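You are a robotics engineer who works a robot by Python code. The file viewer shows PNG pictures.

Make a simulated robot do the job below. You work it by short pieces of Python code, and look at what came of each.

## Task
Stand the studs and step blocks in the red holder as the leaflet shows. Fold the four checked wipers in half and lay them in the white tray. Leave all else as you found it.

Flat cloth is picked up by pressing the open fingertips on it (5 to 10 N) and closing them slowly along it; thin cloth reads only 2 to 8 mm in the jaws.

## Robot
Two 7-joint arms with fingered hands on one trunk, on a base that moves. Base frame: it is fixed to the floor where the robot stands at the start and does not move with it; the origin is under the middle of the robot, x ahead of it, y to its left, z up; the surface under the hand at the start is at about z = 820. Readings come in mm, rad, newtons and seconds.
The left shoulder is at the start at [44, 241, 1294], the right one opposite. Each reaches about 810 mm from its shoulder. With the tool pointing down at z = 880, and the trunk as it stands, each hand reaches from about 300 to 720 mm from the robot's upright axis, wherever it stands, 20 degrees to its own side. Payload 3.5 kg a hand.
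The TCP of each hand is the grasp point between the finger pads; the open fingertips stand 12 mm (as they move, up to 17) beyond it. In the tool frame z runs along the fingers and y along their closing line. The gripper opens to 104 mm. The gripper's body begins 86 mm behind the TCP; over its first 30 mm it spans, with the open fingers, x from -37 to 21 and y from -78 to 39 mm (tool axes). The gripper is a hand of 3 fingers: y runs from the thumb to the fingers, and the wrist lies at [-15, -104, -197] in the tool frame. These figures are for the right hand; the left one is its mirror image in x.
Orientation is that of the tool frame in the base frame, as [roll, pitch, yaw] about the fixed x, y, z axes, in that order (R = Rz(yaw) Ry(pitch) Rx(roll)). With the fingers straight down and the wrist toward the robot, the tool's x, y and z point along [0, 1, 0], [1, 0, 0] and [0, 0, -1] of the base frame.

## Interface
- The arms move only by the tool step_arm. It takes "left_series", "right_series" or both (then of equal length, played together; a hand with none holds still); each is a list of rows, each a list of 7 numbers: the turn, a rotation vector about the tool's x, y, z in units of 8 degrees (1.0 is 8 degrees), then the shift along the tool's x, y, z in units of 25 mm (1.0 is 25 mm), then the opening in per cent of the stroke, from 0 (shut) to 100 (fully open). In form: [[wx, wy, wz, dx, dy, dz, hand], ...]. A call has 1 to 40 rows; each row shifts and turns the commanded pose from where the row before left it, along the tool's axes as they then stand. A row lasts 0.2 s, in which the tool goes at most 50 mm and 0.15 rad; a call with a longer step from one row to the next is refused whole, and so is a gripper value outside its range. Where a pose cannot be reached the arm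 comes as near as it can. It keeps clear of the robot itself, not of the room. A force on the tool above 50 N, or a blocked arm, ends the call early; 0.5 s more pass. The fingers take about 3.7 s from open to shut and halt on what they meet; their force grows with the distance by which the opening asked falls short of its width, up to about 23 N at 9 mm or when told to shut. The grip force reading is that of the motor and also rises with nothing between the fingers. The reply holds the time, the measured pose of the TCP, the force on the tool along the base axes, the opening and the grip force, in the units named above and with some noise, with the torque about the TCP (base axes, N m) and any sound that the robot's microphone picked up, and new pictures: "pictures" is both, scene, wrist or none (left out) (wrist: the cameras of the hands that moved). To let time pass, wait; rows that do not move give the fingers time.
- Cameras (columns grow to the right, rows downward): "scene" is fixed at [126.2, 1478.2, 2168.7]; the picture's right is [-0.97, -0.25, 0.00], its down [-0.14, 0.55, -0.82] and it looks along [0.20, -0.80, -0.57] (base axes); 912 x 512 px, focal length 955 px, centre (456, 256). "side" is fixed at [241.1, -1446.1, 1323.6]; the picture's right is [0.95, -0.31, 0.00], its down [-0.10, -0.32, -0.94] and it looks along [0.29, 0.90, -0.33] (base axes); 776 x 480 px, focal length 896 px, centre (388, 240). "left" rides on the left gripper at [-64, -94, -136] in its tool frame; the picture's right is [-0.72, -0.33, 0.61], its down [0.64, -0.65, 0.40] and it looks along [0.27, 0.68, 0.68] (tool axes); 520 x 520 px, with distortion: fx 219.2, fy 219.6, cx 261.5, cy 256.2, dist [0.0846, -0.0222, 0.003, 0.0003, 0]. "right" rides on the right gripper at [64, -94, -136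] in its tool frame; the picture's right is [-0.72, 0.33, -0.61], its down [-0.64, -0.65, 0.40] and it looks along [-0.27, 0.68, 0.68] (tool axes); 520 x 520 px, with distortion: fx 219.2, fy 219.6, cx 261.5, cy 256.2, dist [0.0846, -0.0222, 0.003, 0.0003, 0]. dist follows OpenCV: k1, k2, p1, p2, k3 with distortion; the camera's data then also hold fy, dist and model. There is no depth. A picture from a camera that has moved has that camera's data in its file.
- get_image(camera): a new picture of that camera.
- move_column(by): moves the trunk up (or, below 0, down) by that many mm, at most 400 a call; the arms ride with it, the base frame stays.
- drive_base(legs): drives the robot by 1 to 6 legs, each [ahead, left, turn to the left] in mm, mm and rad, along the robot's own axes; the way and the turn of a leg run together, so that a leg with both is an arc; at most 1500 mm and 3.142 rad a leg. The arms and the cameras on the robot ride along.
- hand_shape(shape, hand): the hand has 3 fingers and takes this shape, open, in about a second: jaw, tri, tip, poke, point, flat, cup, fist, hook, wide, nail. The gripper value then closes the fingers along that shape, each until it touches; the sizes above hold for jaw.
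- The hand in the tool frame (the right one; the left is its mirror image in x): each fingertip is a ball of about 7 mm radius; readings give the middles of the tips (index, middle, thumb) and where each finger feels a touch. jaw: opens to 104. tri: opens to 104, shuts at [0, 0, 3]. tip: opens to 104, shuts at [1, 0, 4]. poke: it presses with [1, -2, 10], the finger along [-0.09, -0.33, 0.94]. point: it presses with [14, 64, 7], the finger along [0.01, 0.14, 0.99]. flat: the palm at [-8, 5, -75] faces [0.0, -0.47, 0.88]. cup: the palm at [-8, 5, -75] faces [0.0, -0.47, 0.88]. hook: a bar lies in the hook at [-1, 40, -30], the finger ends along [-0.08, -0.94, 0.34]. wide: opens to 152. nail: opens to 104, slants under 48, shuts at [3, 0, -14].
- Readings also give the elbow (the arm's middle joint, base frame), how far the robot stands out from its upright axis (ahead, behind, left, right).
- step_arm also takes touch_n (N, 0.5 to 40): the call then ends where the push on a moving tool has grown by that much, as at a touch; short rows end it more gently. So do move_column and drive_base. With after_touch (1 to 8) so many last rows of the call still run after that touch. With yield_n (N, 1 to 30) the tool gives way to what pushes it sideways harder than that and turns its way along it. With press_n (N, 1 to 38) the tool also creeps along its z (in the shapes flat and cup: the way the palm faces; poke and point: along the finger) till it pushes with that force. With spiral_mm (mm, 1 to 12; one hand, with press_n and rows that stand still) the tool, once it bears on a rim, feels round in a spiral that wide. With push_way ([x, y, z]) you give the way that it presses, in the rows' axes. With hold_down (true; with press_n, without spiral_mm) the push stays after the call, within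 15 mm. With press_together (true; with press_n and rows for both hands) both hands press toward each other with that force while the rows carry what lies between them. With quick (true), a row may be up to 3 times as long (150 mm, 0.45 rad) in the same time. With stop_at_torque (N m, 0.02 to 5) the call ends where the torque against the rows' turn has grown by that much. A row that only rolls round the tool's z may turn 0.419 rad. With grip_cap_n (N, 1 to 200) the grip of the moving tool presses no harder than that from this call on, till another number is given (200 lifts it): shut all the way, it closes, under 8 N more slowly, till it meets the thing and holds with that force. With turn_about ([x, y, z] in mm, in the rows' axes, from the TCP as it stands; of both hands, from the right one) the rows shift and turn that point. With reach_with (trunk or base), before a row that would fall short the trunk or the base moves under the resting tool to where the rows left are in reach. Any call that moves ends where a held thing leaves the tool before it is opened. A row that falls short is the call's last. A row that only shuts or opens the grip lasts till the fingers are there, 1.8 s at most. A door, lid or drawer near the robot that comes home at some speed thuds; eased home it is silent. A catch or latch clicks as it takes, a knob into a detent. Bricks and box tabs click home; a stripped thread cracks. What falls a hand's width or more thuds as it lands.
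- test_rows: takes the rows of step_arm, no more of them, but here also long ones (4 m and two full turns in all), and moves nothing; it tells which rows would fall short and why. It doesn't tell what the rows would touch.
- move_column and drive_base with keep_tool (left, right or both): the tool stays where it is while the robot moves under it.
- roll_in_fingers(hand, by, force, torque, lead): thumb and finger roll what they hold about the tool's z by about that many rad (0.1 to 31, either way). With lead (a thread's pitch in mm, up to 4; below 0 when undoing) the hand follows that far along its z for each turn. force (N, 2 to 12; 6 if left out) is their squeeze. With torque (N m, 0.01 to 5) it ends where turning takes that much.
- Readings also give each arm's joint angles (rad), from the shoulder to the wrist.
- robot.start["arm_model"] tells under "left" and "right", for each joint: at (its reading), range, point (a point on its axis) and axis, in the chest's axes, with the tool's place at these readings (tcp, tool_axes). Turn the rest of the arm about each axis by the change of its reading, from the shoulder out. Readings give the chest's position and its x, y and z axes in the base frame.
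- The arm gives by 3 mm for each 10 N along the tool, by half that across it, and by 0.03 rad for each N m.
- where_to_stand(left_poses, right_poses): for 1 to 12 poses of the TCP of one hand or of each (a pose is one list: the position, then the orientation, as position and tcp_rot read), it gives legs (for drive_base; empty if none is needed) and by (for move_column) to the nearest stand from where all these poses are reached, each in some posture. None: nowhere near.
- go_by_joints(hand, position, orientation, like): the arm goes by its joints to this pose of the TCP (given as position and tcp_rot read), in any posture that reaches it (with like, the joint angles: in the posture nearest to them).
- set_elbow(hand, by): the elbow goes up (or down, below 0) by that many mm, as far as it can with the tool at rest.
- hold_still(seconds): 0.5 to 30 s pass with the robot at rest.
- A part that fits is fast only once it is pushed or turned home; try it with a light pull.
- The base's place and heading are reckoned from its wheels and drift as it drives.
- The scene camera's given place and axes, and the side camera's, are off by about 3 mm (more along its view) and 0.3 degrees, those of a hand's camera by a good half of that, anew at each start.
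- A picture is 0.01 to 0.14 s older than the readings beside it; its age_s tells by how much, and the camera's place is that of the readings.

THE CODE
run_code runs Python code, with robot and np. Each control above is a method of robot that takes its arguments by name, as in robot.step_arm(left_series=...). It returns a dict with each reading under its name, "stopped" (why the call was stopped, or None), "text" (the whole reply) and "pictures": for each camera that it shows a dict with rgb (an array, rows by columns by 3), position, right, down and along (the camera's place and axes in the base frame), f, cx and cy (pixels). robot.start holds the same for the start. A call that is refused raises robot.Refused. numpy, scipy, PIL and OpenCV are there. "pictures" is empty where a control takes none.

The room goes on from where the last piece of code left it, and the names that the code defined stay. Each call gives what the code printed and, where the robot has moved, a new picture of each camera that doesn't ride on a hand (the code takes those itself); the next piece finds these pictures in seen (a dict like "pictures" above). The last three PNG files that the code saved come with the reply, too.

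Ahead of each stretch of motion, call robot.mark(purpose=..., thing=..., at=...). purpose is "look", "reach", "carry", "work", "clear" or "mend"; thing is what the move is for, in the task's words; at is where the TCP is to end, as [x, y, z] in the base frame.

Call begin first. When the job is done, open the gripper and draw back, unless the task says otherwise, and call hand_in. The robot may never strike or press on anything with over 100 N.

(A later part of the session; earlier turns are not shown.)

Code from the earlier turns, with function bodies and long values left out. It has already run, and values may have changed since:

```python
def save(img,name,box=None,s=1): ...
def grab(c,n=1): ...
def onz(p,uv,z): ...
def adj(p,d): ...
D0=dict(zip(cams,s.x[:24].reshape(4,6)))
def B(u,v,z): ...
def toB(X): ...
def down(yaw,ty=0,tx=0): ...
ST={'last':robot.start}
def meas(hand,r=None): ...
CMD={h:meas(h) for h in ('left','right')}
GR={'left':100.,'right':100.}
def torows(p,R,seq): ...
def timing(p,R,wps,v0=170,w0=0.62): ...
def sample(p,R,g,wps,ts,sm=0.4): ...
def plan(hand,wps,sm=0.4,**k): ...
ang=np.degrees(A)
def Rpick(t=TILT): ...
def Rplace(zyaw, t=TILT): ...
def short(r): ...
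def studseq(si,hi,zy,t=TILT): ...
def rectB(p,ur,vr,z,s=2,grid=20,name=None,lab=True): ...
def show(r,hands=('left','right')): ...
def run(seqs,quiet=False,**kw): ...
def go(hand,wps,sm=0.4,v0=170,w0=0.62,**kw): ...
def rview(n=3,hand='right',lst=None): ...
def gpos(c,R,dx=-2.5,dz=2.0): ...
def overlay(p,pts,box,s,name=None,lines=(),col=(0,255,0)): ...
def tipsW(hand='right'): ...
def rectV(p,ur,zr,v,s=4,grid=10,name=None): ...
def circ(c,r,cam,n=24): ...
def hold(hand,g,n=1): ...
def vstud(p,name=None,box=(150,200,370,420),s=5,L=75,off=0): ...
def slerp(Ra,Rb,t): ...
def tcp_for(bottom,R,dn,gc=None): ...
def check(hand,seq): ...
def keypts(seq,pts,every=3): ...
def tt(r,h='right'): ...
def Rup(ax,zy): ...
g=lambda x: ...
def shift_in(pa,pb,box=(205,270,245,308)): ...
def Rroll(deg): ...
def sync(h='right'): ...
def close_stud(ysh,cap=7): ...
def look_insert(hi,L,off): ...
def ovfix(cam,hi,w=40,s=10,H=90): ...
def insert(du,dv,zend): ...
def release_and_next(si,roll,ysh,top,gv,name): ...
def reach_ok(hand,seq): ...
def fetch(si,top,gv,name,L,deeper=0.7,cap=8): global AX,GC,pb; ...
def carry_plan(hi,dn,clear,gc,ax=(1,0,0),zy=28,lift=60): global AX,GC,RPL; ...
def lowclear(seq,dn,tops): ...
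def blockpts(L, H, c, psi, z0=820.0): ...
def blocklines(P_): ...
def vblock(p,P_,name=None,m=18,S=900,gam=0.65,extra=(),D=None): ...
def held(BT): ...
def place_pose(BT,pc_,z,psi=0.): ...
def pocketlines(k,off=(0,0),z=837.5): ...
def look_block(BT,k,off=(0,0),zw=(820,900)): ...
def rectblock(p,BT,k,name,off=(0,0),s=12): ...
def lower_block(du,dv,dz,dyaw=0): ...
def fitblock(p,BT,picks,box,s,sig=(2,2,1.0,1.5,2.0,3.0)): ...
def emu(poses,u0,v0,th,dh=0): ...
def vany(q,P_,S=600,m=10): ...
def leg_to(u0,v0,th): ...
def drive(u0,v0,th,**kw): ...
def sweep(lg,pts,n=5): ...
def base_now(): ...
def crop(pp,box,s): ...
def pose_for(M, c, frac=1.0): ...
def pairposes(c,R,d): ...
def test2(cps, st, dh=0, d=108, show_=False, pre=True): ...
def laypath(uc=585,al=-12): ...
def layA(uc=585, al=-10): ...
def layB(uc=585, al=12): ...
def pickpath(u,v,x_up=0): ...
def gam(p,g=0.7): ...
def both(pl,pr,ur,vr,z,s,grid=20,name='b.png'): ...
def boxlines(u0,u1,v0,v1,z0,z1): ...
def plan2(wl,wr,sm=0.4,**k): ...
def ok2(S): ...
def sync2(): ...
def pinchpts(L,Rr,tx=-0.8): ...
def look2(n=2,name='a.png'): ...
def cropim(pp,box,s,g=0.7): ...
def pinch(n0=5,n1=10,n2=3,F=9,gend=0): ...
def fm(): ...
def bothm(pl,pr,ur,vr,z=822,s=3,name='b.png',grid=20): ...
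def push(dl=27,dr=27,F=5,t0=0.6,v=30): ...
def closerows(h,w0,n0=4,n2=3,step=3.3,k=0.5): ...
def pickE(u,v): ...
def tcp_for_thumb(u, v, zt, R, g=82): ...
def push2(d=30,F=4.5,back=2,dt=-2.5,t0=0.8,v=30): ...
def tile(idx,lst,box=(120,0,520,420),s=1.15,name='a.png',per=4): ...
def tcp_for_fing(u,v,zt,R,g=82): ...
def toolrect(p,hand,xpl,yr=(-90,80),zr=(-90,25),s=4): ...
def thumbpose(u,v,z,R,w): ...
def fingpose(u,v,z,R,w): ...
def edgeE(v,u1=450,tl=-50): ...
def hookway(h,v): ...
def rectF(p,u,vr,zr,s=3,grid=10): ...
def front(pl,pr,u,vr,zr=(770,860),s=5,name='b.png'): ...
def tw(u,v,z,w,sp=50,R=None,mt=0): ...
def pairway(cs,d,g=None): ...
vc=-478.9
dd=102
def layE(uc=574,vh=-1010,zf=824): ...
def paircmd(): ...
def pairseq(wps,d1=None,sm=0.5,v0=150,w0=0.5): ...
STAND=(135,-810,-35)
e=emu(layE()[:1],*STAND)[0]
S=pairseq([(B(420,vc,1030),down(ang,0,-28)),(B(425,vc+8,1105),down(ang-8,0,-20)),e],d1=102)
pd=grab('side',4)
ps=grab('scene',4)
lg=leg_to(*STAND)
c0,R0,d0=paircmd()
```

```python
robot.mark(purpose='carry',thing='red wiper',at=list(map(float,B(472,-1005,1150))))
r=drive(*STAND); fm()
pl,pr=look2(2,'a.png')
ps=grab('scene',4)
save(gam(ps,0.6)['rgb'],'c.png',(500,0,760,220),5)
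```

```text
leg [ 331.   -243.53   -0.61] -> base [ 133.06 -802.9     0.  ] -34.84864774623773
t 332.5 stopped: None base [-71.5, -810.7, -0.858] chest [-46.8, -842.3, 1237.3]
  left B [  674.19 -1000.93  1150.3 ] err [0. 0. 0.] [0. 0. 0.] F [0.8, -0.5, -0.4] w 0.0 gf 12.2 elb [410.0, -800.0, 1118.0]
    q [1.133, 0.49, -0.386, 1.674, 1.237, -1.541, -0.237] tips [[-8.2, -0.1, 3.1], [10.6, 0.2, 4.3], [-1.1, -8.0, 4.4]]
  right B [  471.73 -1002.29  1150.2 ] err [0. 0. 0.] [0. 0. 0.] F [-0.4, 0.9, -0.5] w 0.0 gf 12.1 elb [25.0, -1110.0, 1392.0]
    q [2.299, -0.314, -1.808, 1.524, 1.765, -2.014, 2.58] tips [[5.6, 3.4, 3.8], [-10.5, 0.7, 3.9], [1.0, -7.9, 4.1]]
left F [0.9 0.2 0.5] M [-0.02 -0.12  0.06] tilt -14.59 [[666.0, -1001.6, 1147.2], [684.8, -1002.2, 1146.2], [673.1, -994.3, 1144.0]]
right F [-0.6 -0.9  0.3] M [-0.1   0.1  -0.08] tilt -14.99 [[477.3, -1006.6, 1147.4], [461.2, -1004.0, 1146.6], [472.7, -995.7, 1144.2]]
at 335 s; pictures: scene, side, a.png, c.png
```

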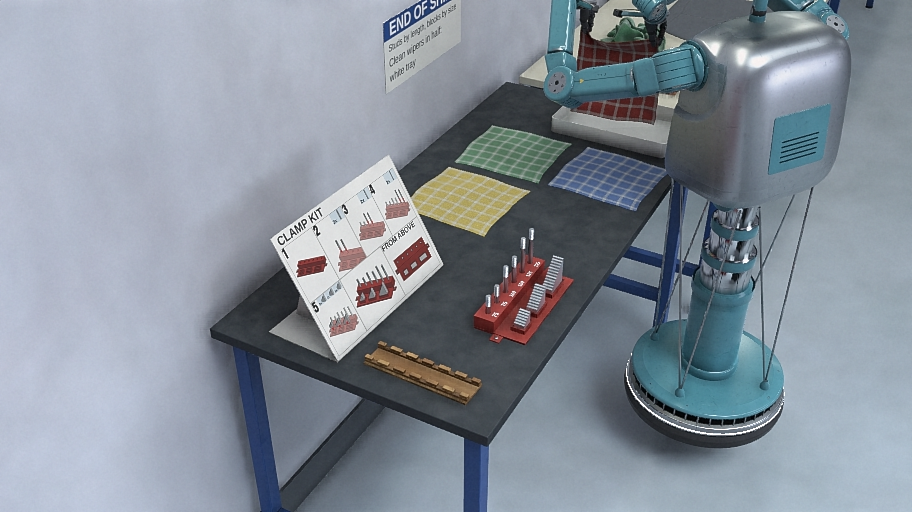

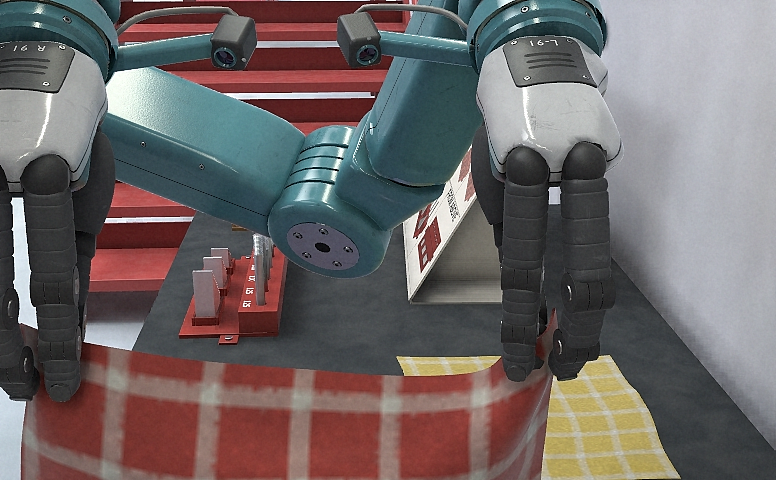

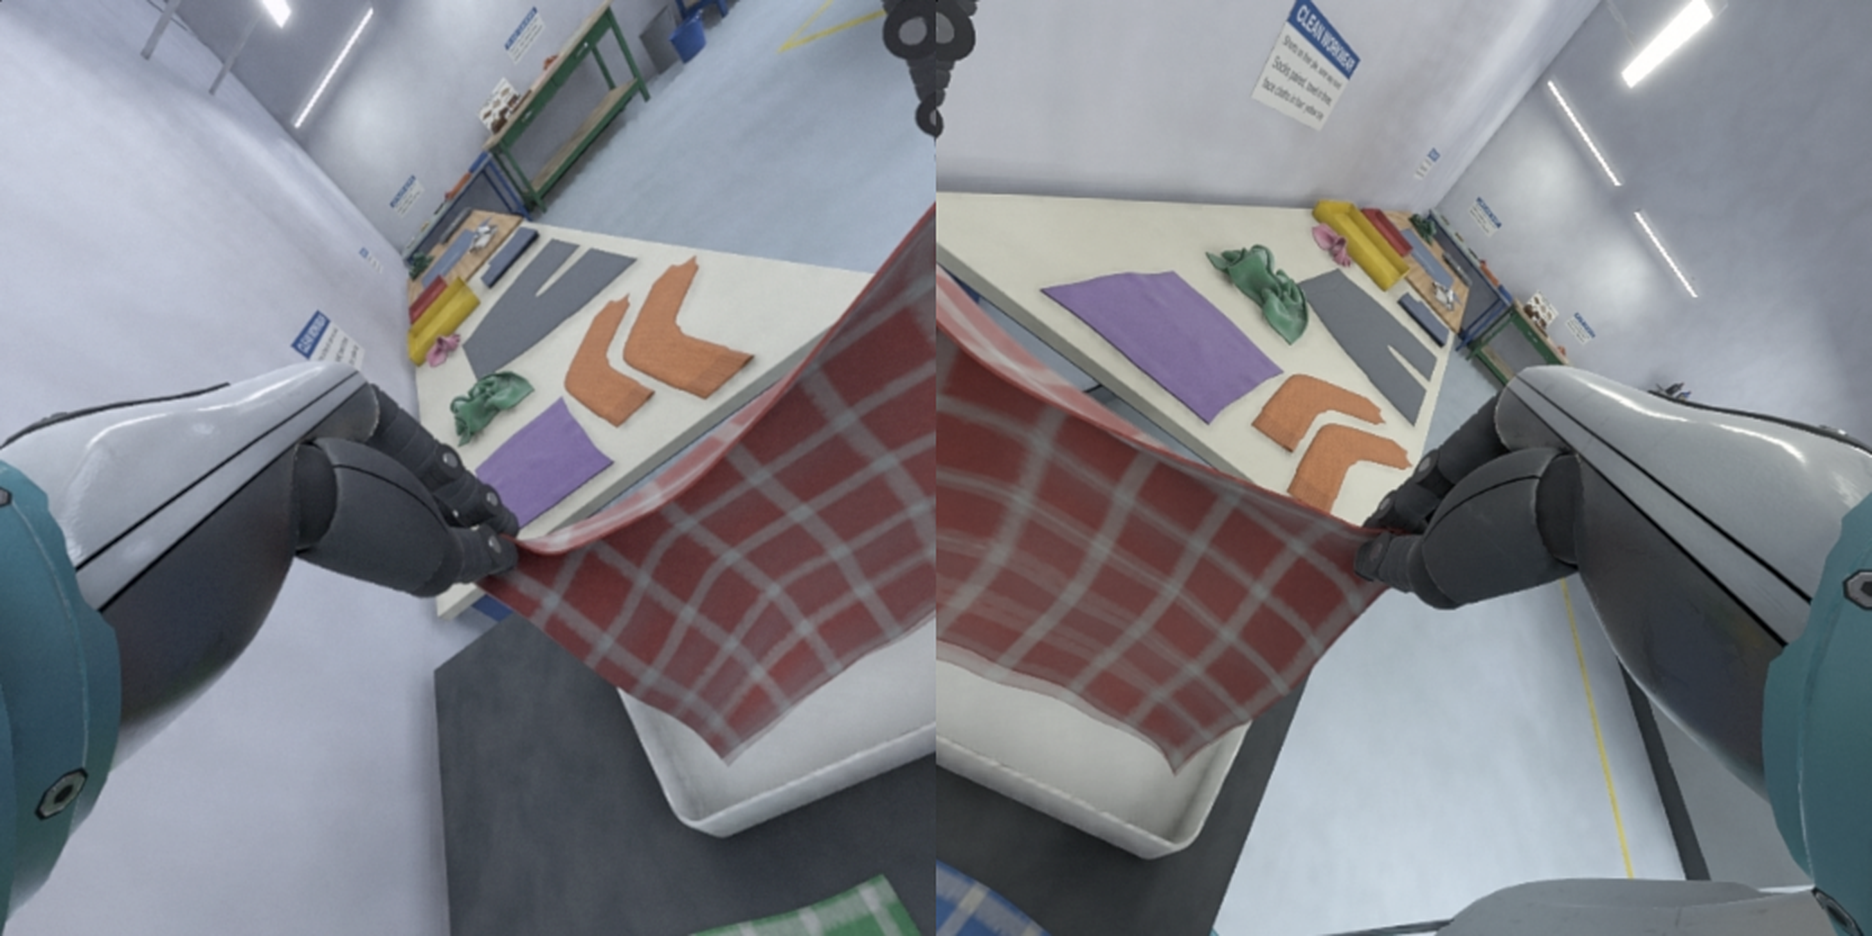

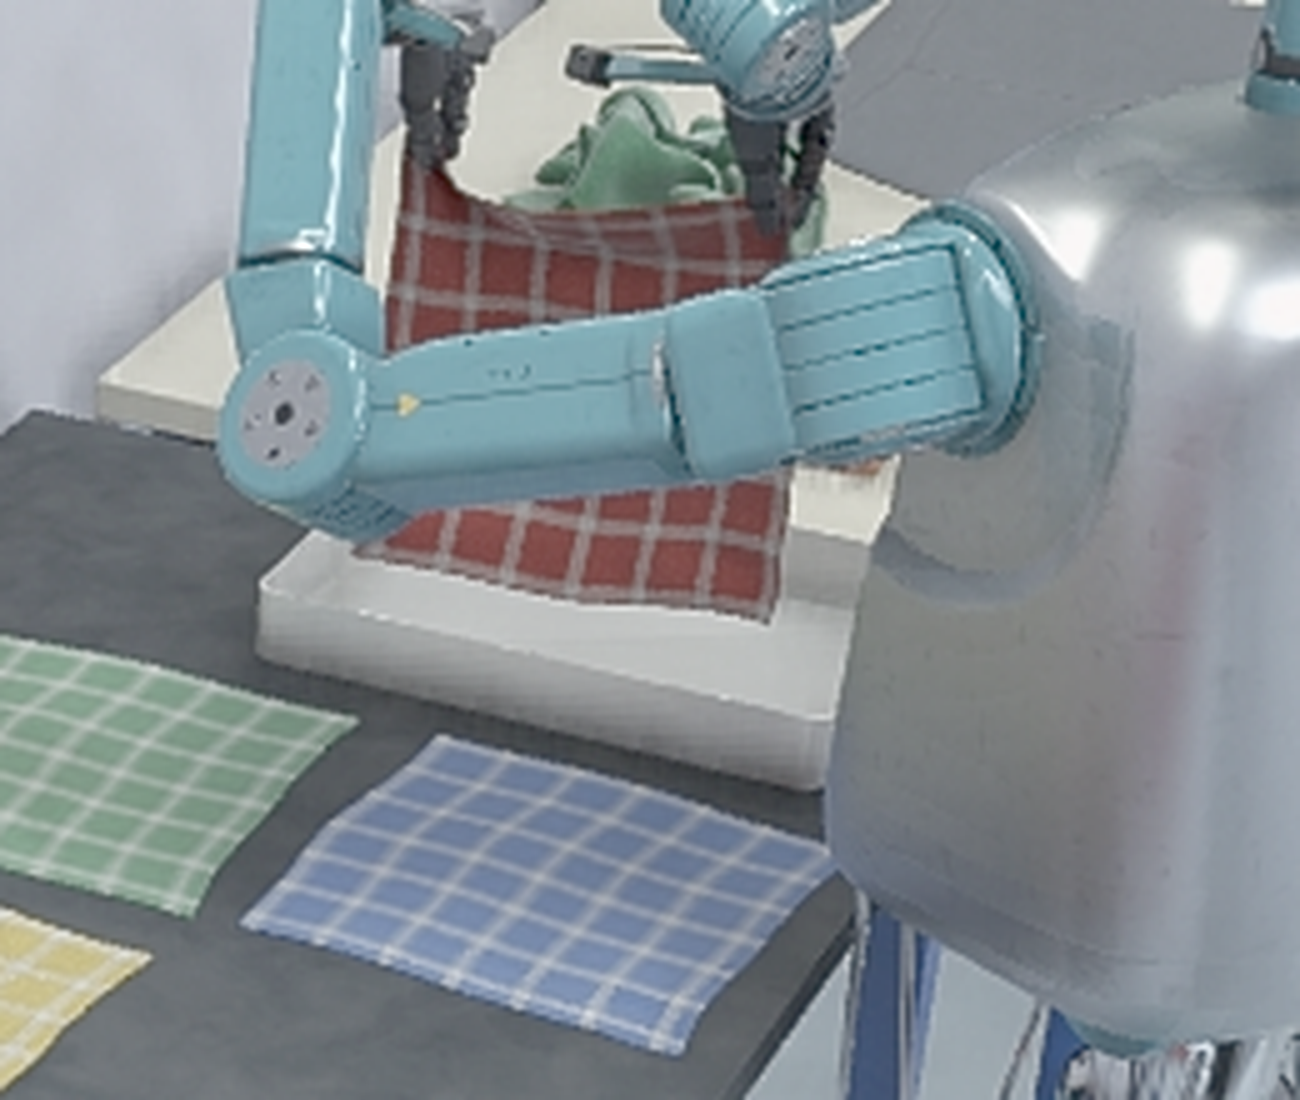

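```python
pl,pr=look2(1,'a.png')
both(pl,pr,(360,790),(-1220,-920),868,2.2,20,'b.png')
L_=adj(pl,D0['left']); R_=adj(pr,D0['right'])
print(toB(pl['position']),toB(pr['position']))
for nm,p_,uv in (('left corner',L_,(727/1.8,765/1.8)),('right corner',R_,((1175-936)/1.8,772/1.8))):
    for z in (885,895): print(nm,z,toB(onz(p_,uv,z)).round(0))
```

```text
[ 609.11 -875.81 1257.2 ] [ 535.98 -875.34 1256.5 ]
left corner 885 [ 697. -978.  885.]
left corner 895 [ 694. -975.  895.]
right corner 885 [ 432. -986.  885.]
right corner 895 [ 435. -983.  895.]
at 335 s; pictures: a.png, b.png
```

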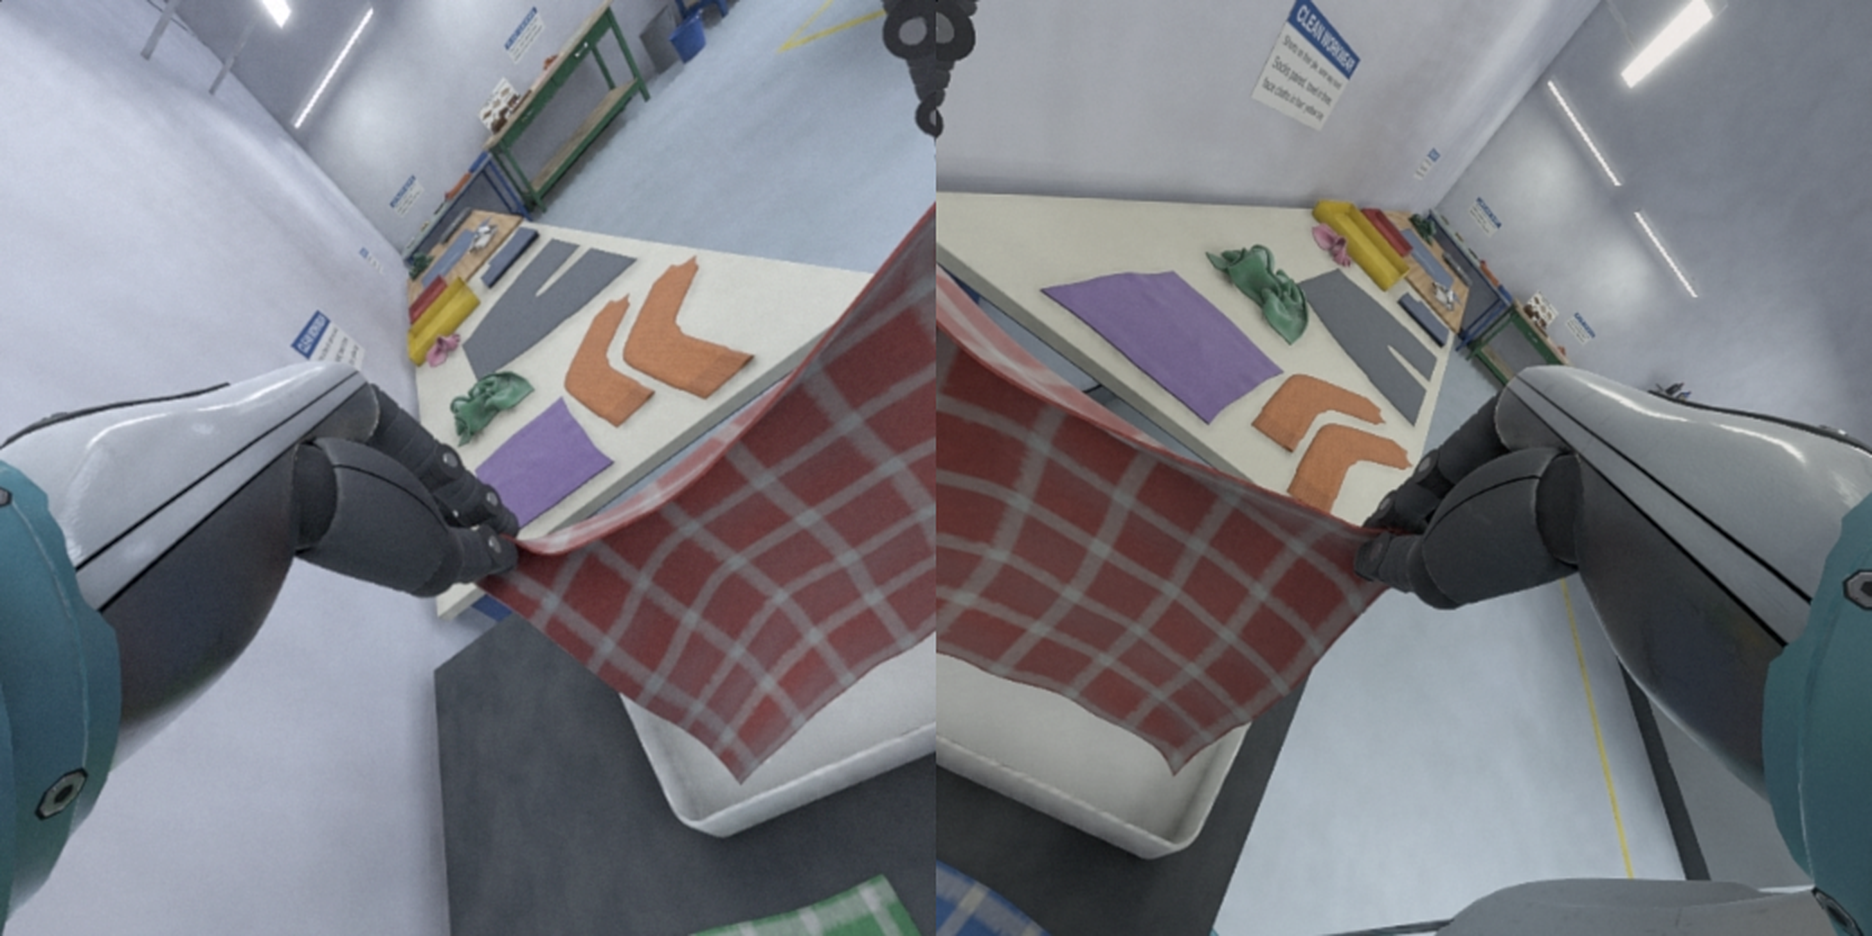

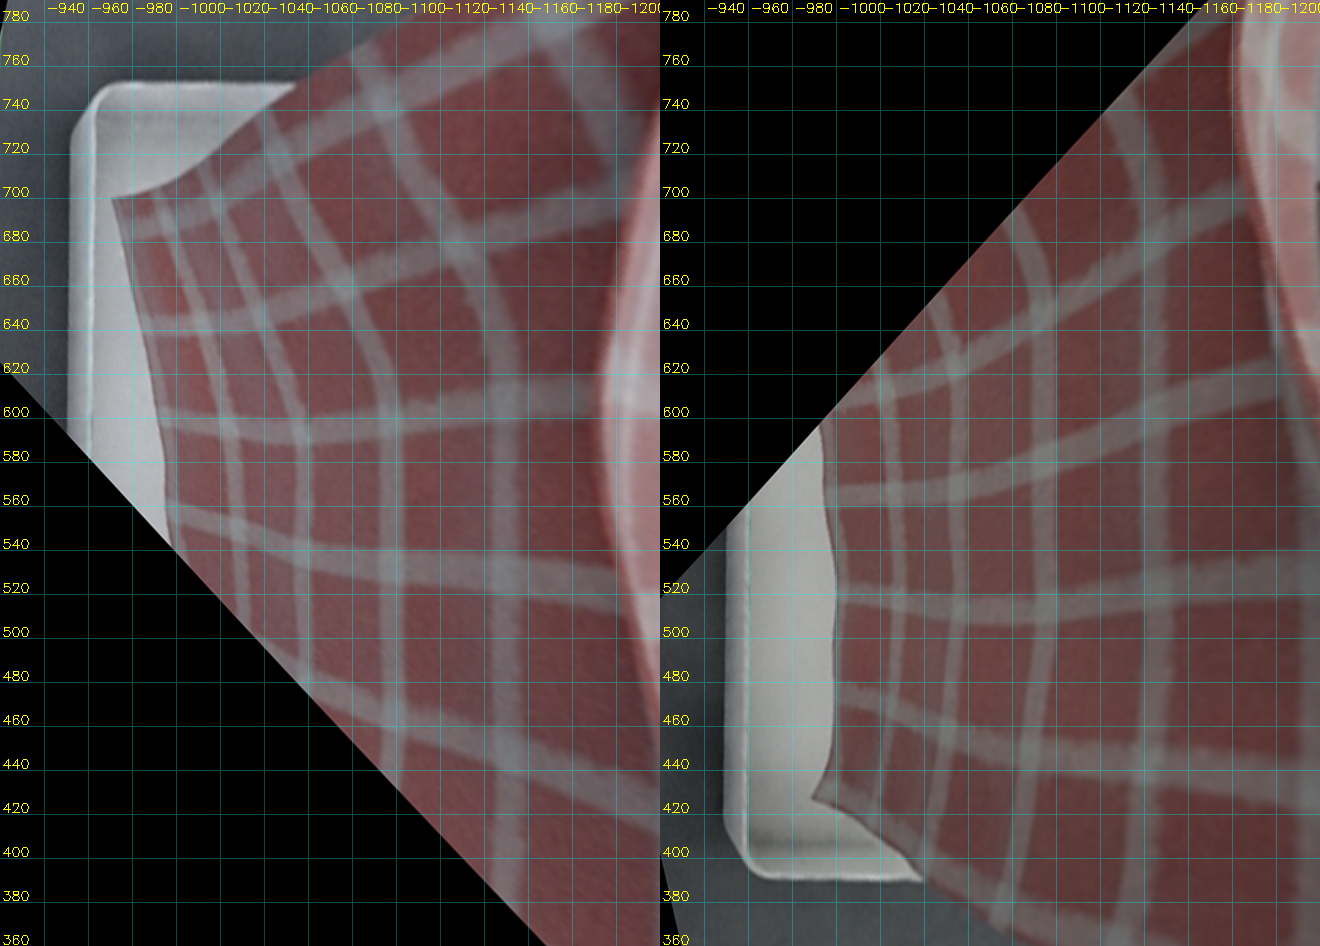

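```python
sync2()
Rl=lambda t: down(ang-90,0,t)
uc=580
P1=[(B(uc,-1012,1125),Rl(-12),None,50),(B(uc,-1024,1085),Rl(-10),None,70),(B(uc,-1038,1068),Rl(-8),None,70),(B(uc,-1066,1052),Rl(-6),None,80),(B(uc,-1108,1008),Rl(-5),None,100),(B(uc,-1142,955),Rl(-5),None,100)]
robot.mark(purpose='work',thing='red wiper, lay the first half in the tray',at=list(map(float,B(uc-110,-1142,955))))
S=pairseq(P1,d1=109.5,sm=0.4)
if ok2(S):
    r=run(S); fm()
    pl,pr=look2(2,'a.png')
    both(pl,pr,(380,770),(-1200,-940),825,2.6,20,'b.png')
```

```text
t 338.9 stopped: None base [-71.5, -811.1, -0.858] chest [-46.8, -842.2, 1237.7]
  left B [  688.68 -1142.49   954.7 ] err [-0.92 -0.27 -0.3 ] [-0.19  0.11  0.06] F [-2.5, 0.7, -0.4] w 0.0 gf 12.2 elb [335.0, -902.0, 1107.0]
    q [1.161, 0.091, -0.651, 0.888, 0.993, -1.143, -0.574] tips [[-8.5, 0.1, 4.5], [10.6, 0.2, 4.3], [-0.8, -7.8, 2.6]]
  right B [  471.38 -1142.     955.2 ] err [ 0.85 -0.22  0.2 ] [-0.08  0.18 -0.05] F [3.4, -0.7, 0.2] w 0.0 gf 11.8 elb [-20.0, -1242.0, 1270.0]
    q [1.831, 0.084, -2.054, 1.719, 1.271, -1.71, 2.608] tips [[5.6, 3.4, 3.8], [-10.5, 0.7, 3.9], [1.0, -7.9, 4.1]]
  > left joints allow a turn about the tool's z of: [0.349, -1.222]
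  > right joints allow a turn about the tool's z of: [0.698, -1.92]
left F [-2.6 -0.1  0.4] M [-0.06 -0.11  0.02] tilt -5.19 [[680.2, -1143.0, 950.2], [699.3, -1143.1, 950.5], [687.9, -1135.0, 951.4]]
right F [ 3.5 -0.1 -0.2] M [-0.   -0.05  0.02] tilt -5.08 [[477.0, -1145.7, 951.7], [460.9, -1143.1, 951.3], [472.4, -1134.5, 950.4]]
at 339 s; pictures: scene, side, a.png, b.png
```

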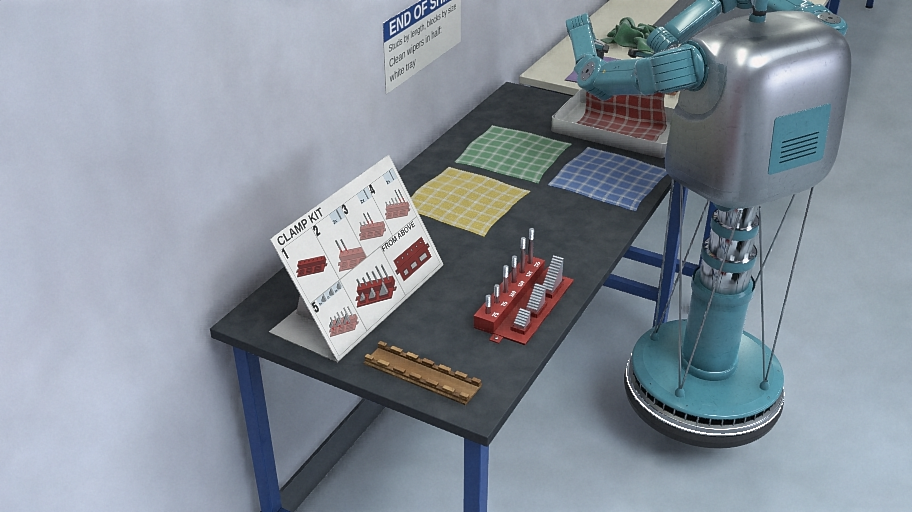

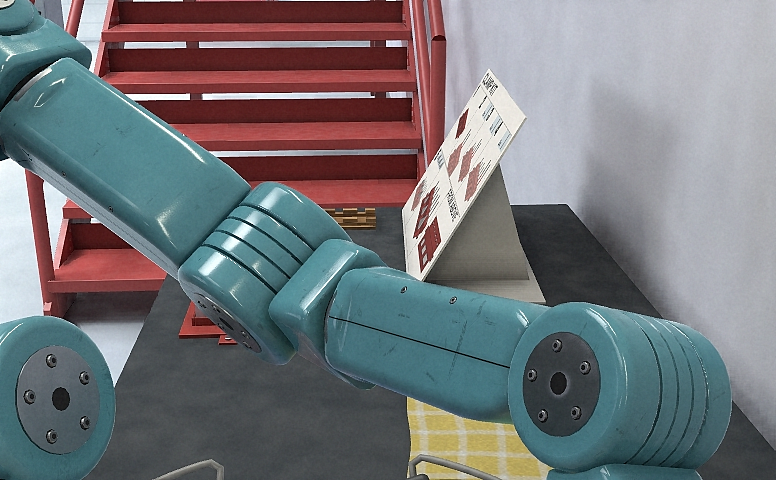

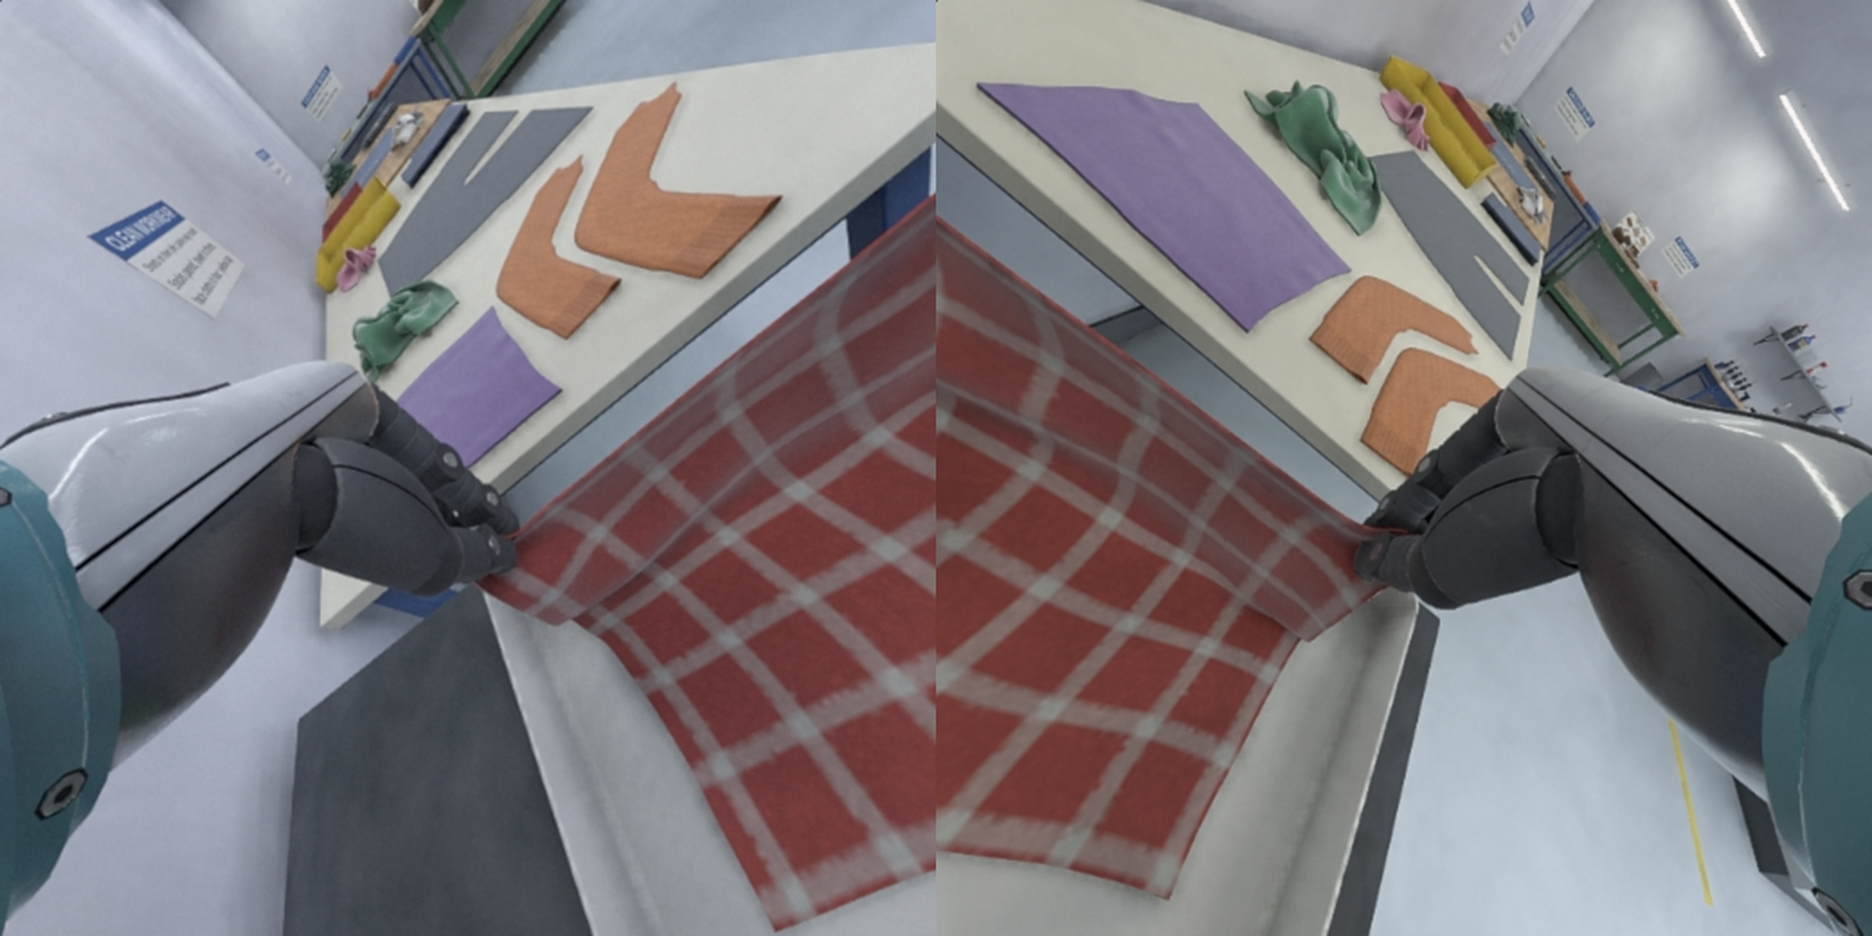

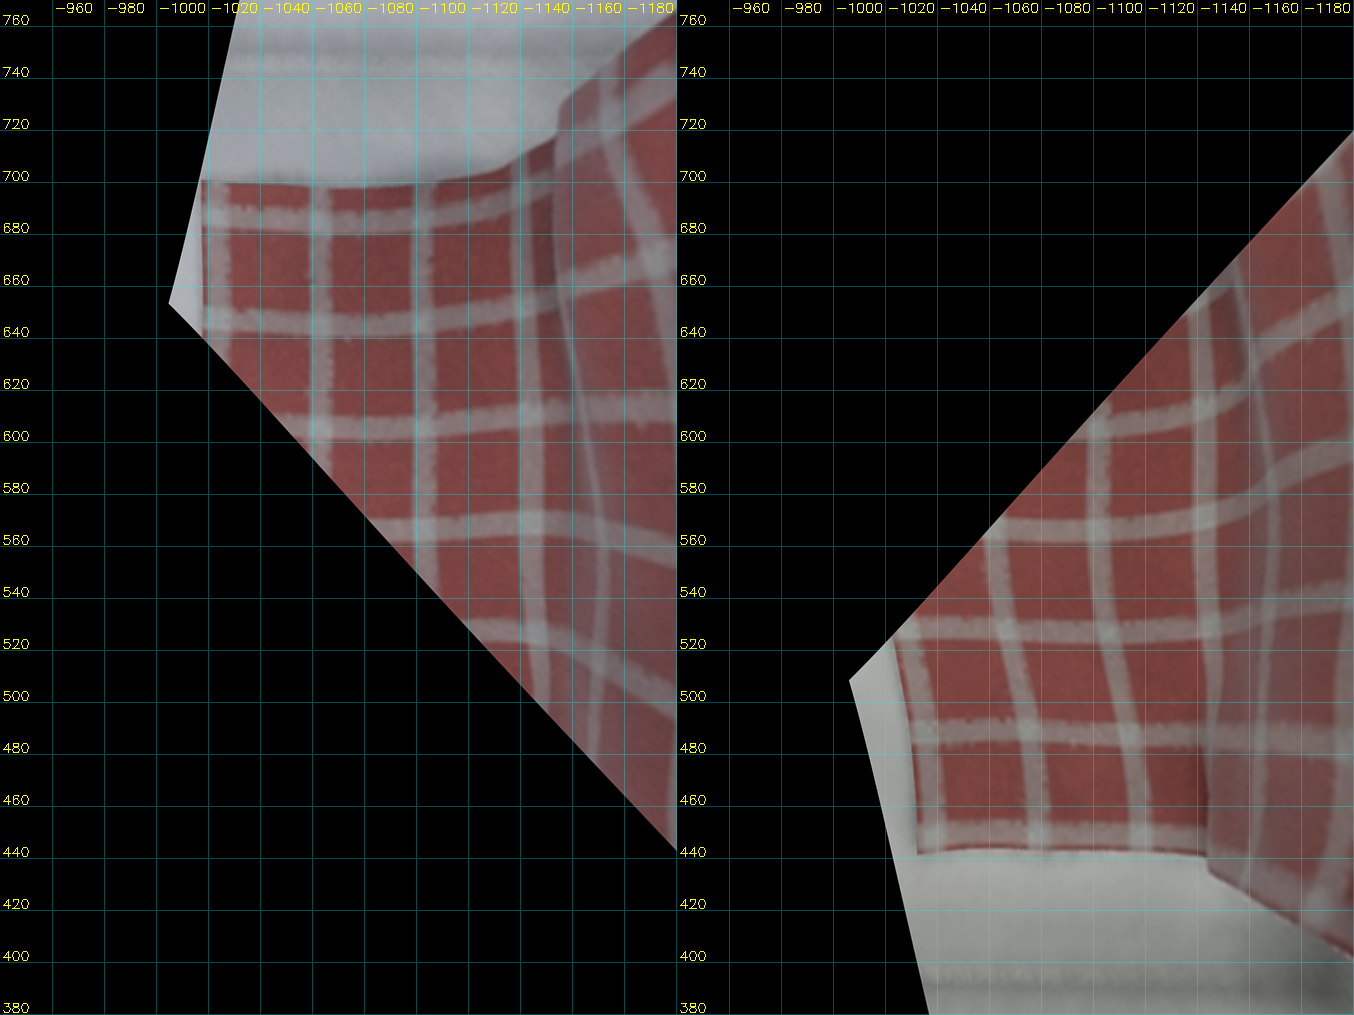

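```python
uc=579
P2=[(B(uc,-1118,945),Rl(-8),None,90),(B(uc,-1085,922),Rl(-12),None,90),(B(uc,-1055,886),Rl(-17),None,80),(B(uc,-1041,853),Rl(-20),None,60)]
robot.mark(purpose='work',thing='red wiper, fold it in half',at=list(map(float,B(uc-107,-1041,853))))
S=pairseq(P2,d1=107.5,sm=0.4)
if ok2(S):
    r=run(S); fm()
    pl,pr=look2(2,'a.png')
    both(pl,pr,(380,770),(-1200,-940),826,2.6,20,'b.png')
```

```text
t 342.1 stopped: None base [-71.5, -811.1, -0.858] chest [-46.7, -842.2, 1236.8]
  left B [  686.49 -1040.62   853.4 ] err [0.08 0.37 0.4 ] [ 0.08  0.31 -0.02] F [-0.3, 0.5, -0.5] w 0.0 gf 11.5 elb [334.0, -772.0, 1006.0]
    q [0.67, 0.36, -0.471, 1.251, 1.246, -0.904, -0.897] tips [[-9.6, -0.4, 3.0], [10.6, 0.2, 4.3], [-0.8, -7.8, 2.6]]
  right B [  471.99 -1040.95   853.4 ] err [ 0.48 -0.08  0.4 ] [-0.09  0.31 -0.02] F [1.3, 0.9, -0.1] w 0.0 gf 12.2 elb [45.0, -1131.0, 1136.0]
    q [1.363, -0.332, -2.101, 1.281, 0.972, -2.005, 2.712] tips [[5.6, 3.4, 3.8], [-10.5, 0.7, 3.9], [1.0, -7.9, 4.1]]
  > left joints allow a turn about the tool's z of: [0.873, -1.047]
  > right joints allow a turn about the tool's z of: [0.349, -2.443]
left F [-0.4 -0.6  0.3] M [-0.12 -0.14  0.06] tilt -19.92 [[676.9, -1041.3, 850.4], [697.1, -1042.2, 849.5], [685.7, -1034.2, 848.3]]
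right F [ 1.  -1.2 -0.3] M [-0.15  0.05 -0.03] tilt -20.09 [[477.6, -1045.4, 851.0], [461.5, -1043.0, 849.9], [473.0, -1034.9, 846.8]]
at 342 s; pictures: scene, side, a.png, b.png
```

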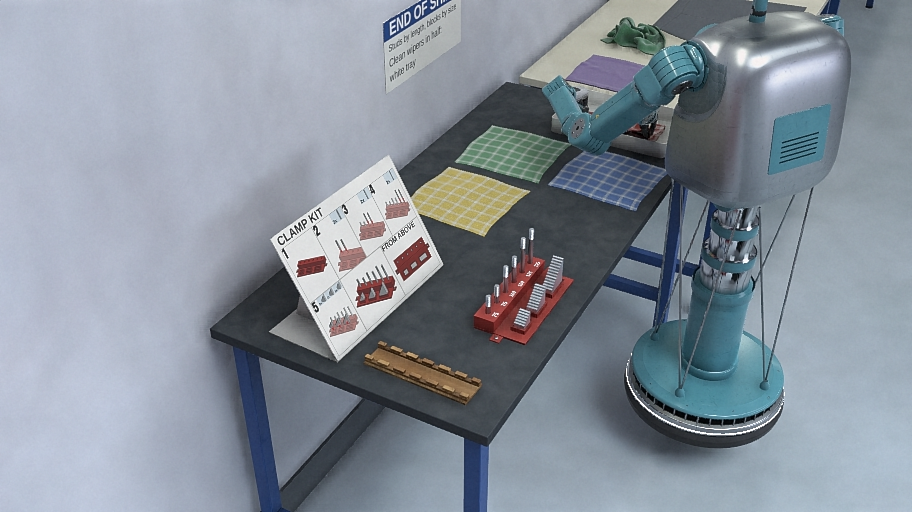

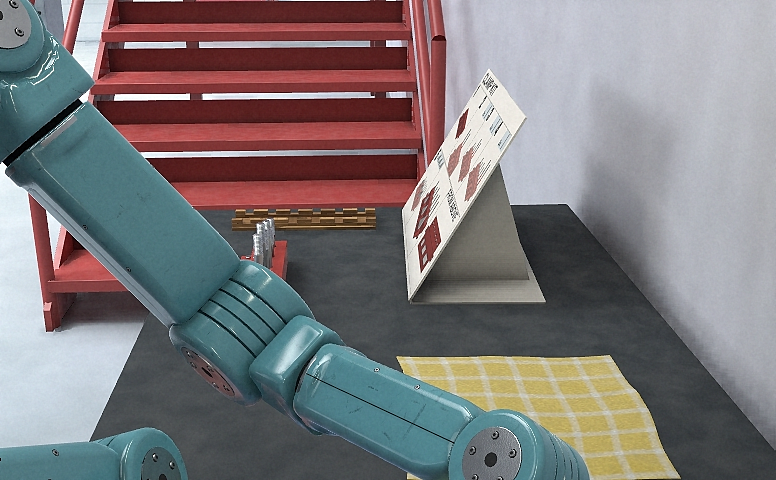

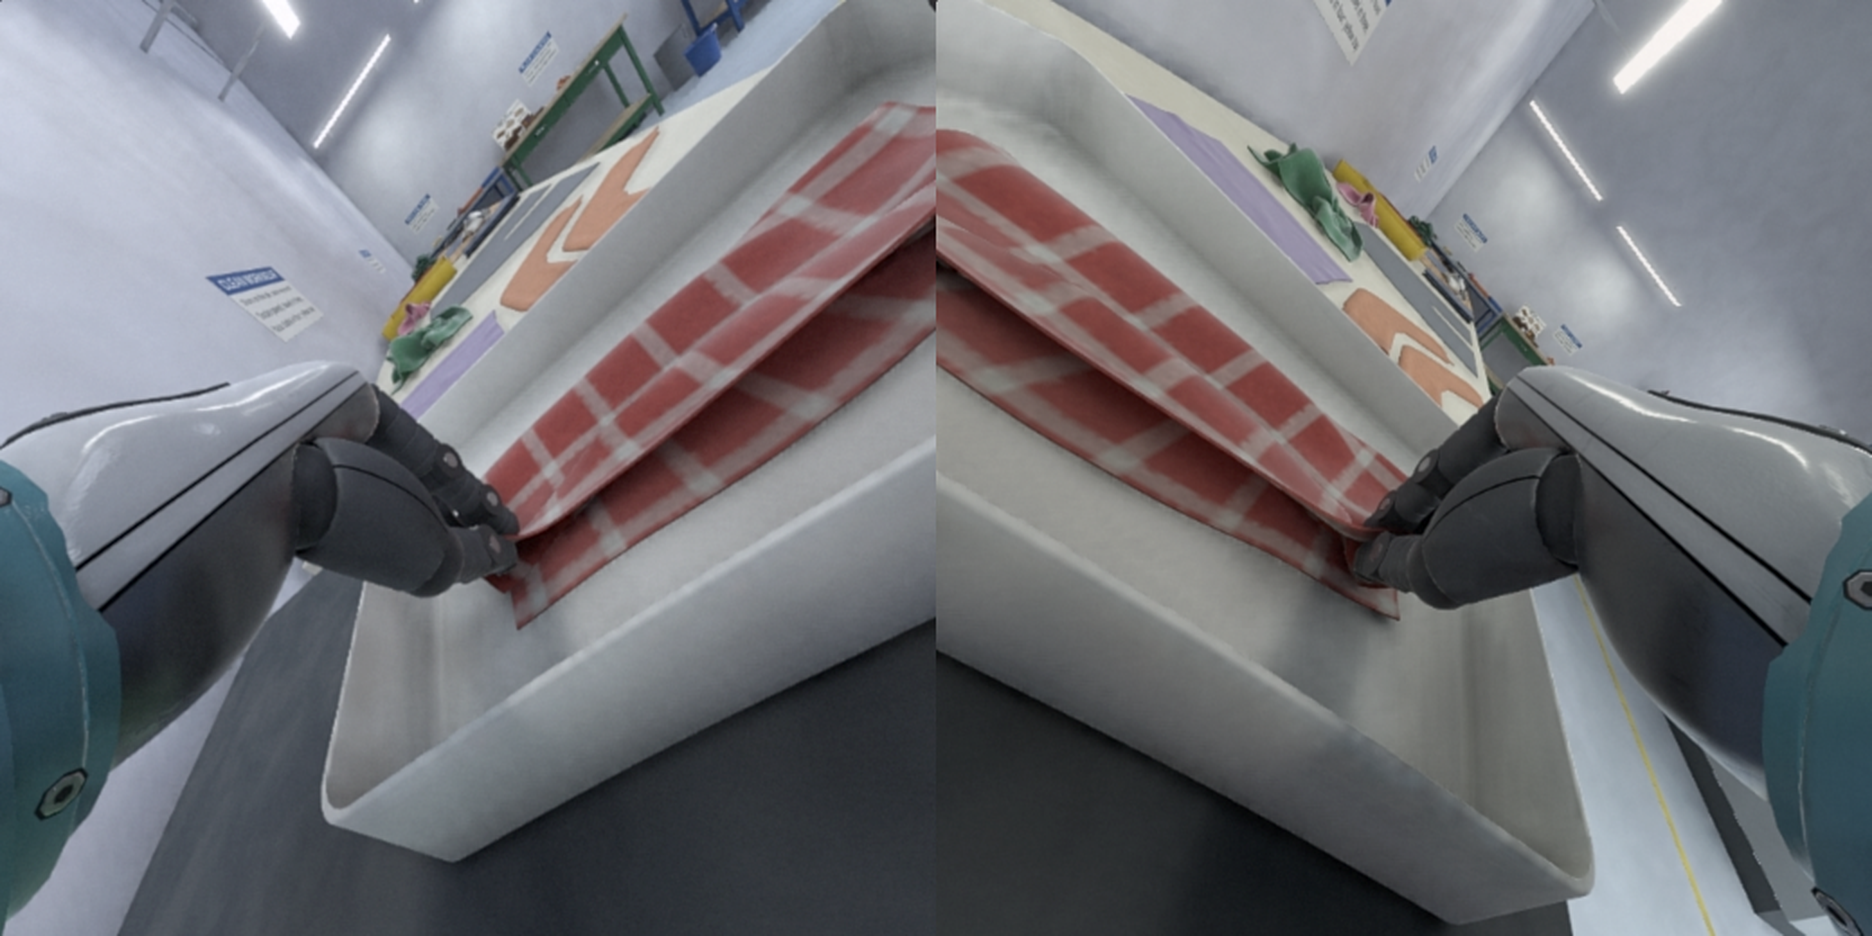

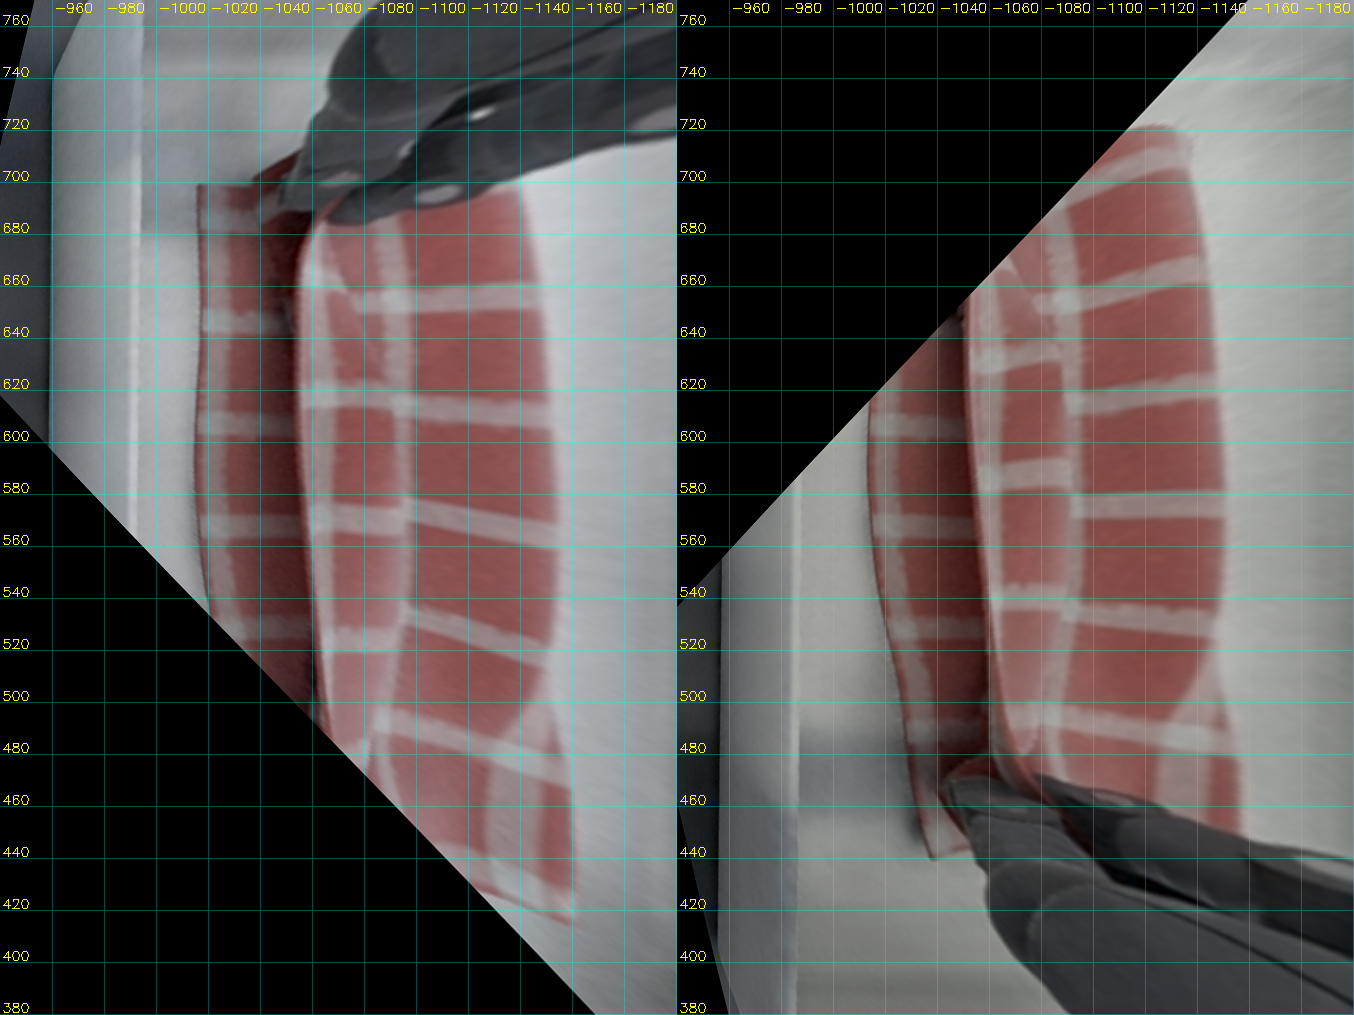

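```python
S=pairseq([(B(uc,-1031,850),Rl(-14),None,30)],sm=0.2); r=run(S,quiet=True)
robot.mark(purpose='clear',thing='red wiper',at=list(map(float,B(uc-107,-1035,985))))
S=pairseq([(B(uc,-1031,851),Rl(-14),32,30,1.3),(B(uc,-1028,880),Rl(-10),40,60),(B(uc,-1035,985),Rl(0),60,140)],sm=0.3)
if ok2(S):
    r=run(S); fm()
    pl,pr=look2(2,'a.png')
    both(pl,pr,(380,770),(-1200,-940),828,2.6,20,'b.png')
```

```text
t 348.5 stopped: None base [-71.5, -811.1, -0.858] chest [-46.7, -842.2, 1236.6]
  left B [  686.37 -1034.55   985.1 ] err [-0.01  0.46  0.1 ] [0.09 0.11 0.27] F [-0.1, -0.6, -0.5] w 60.5 gf 0.1 elb [380.0, -824.0, 1083.0]
    q [1.037, 0.375, -0.609, 1.389, 1.042, -1.417, -0.4] tips [[-5.8, 38.4, 4.2], [10.8, 38.1, 4.0], [-0.7, -38.6, 2.7]]
  right B [  471.26 -1034.94   985.1 ] err [-0.22  0.11  0.1 ] [-0.09  0.11 -0.07] F [-0.2, 0.2, -0.6] w 61.4 gf 0.1 elb [14.0, -1211.0, 1224.0]
    q [1.655, -0.059, -1.721, 1.689, 1.251, -2.011, 2.672] tips [[5.3, 37.5, 4.9], [-11.2, 37.6, 3.8], [0.9, -39.2, 3.3]]
  > left joints allow a turn about the tool's z of: [0.873, -1.047]
  > right joints allow a turn about the tool's z of: [0.349, -2.094]
left F [0.1 0.6 0.5] M [0.04 0.01 0.04] tilt 0.09 [[680.4, -1072.9, 980.8], [697.0, -1072.7, 981.1], [685.9, -995.9, 982.5]]
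right F [-0.2 -0.1  0.6] M [-0.04  0.04 -0.03] tilt -0.09 [[476.6, -1072.4, 980.3], [460.1, -1072.6, 981.3], [472.1, -995.7, 981.7]]
at 348 s; pictures: scene, side, a.png, b.png
```

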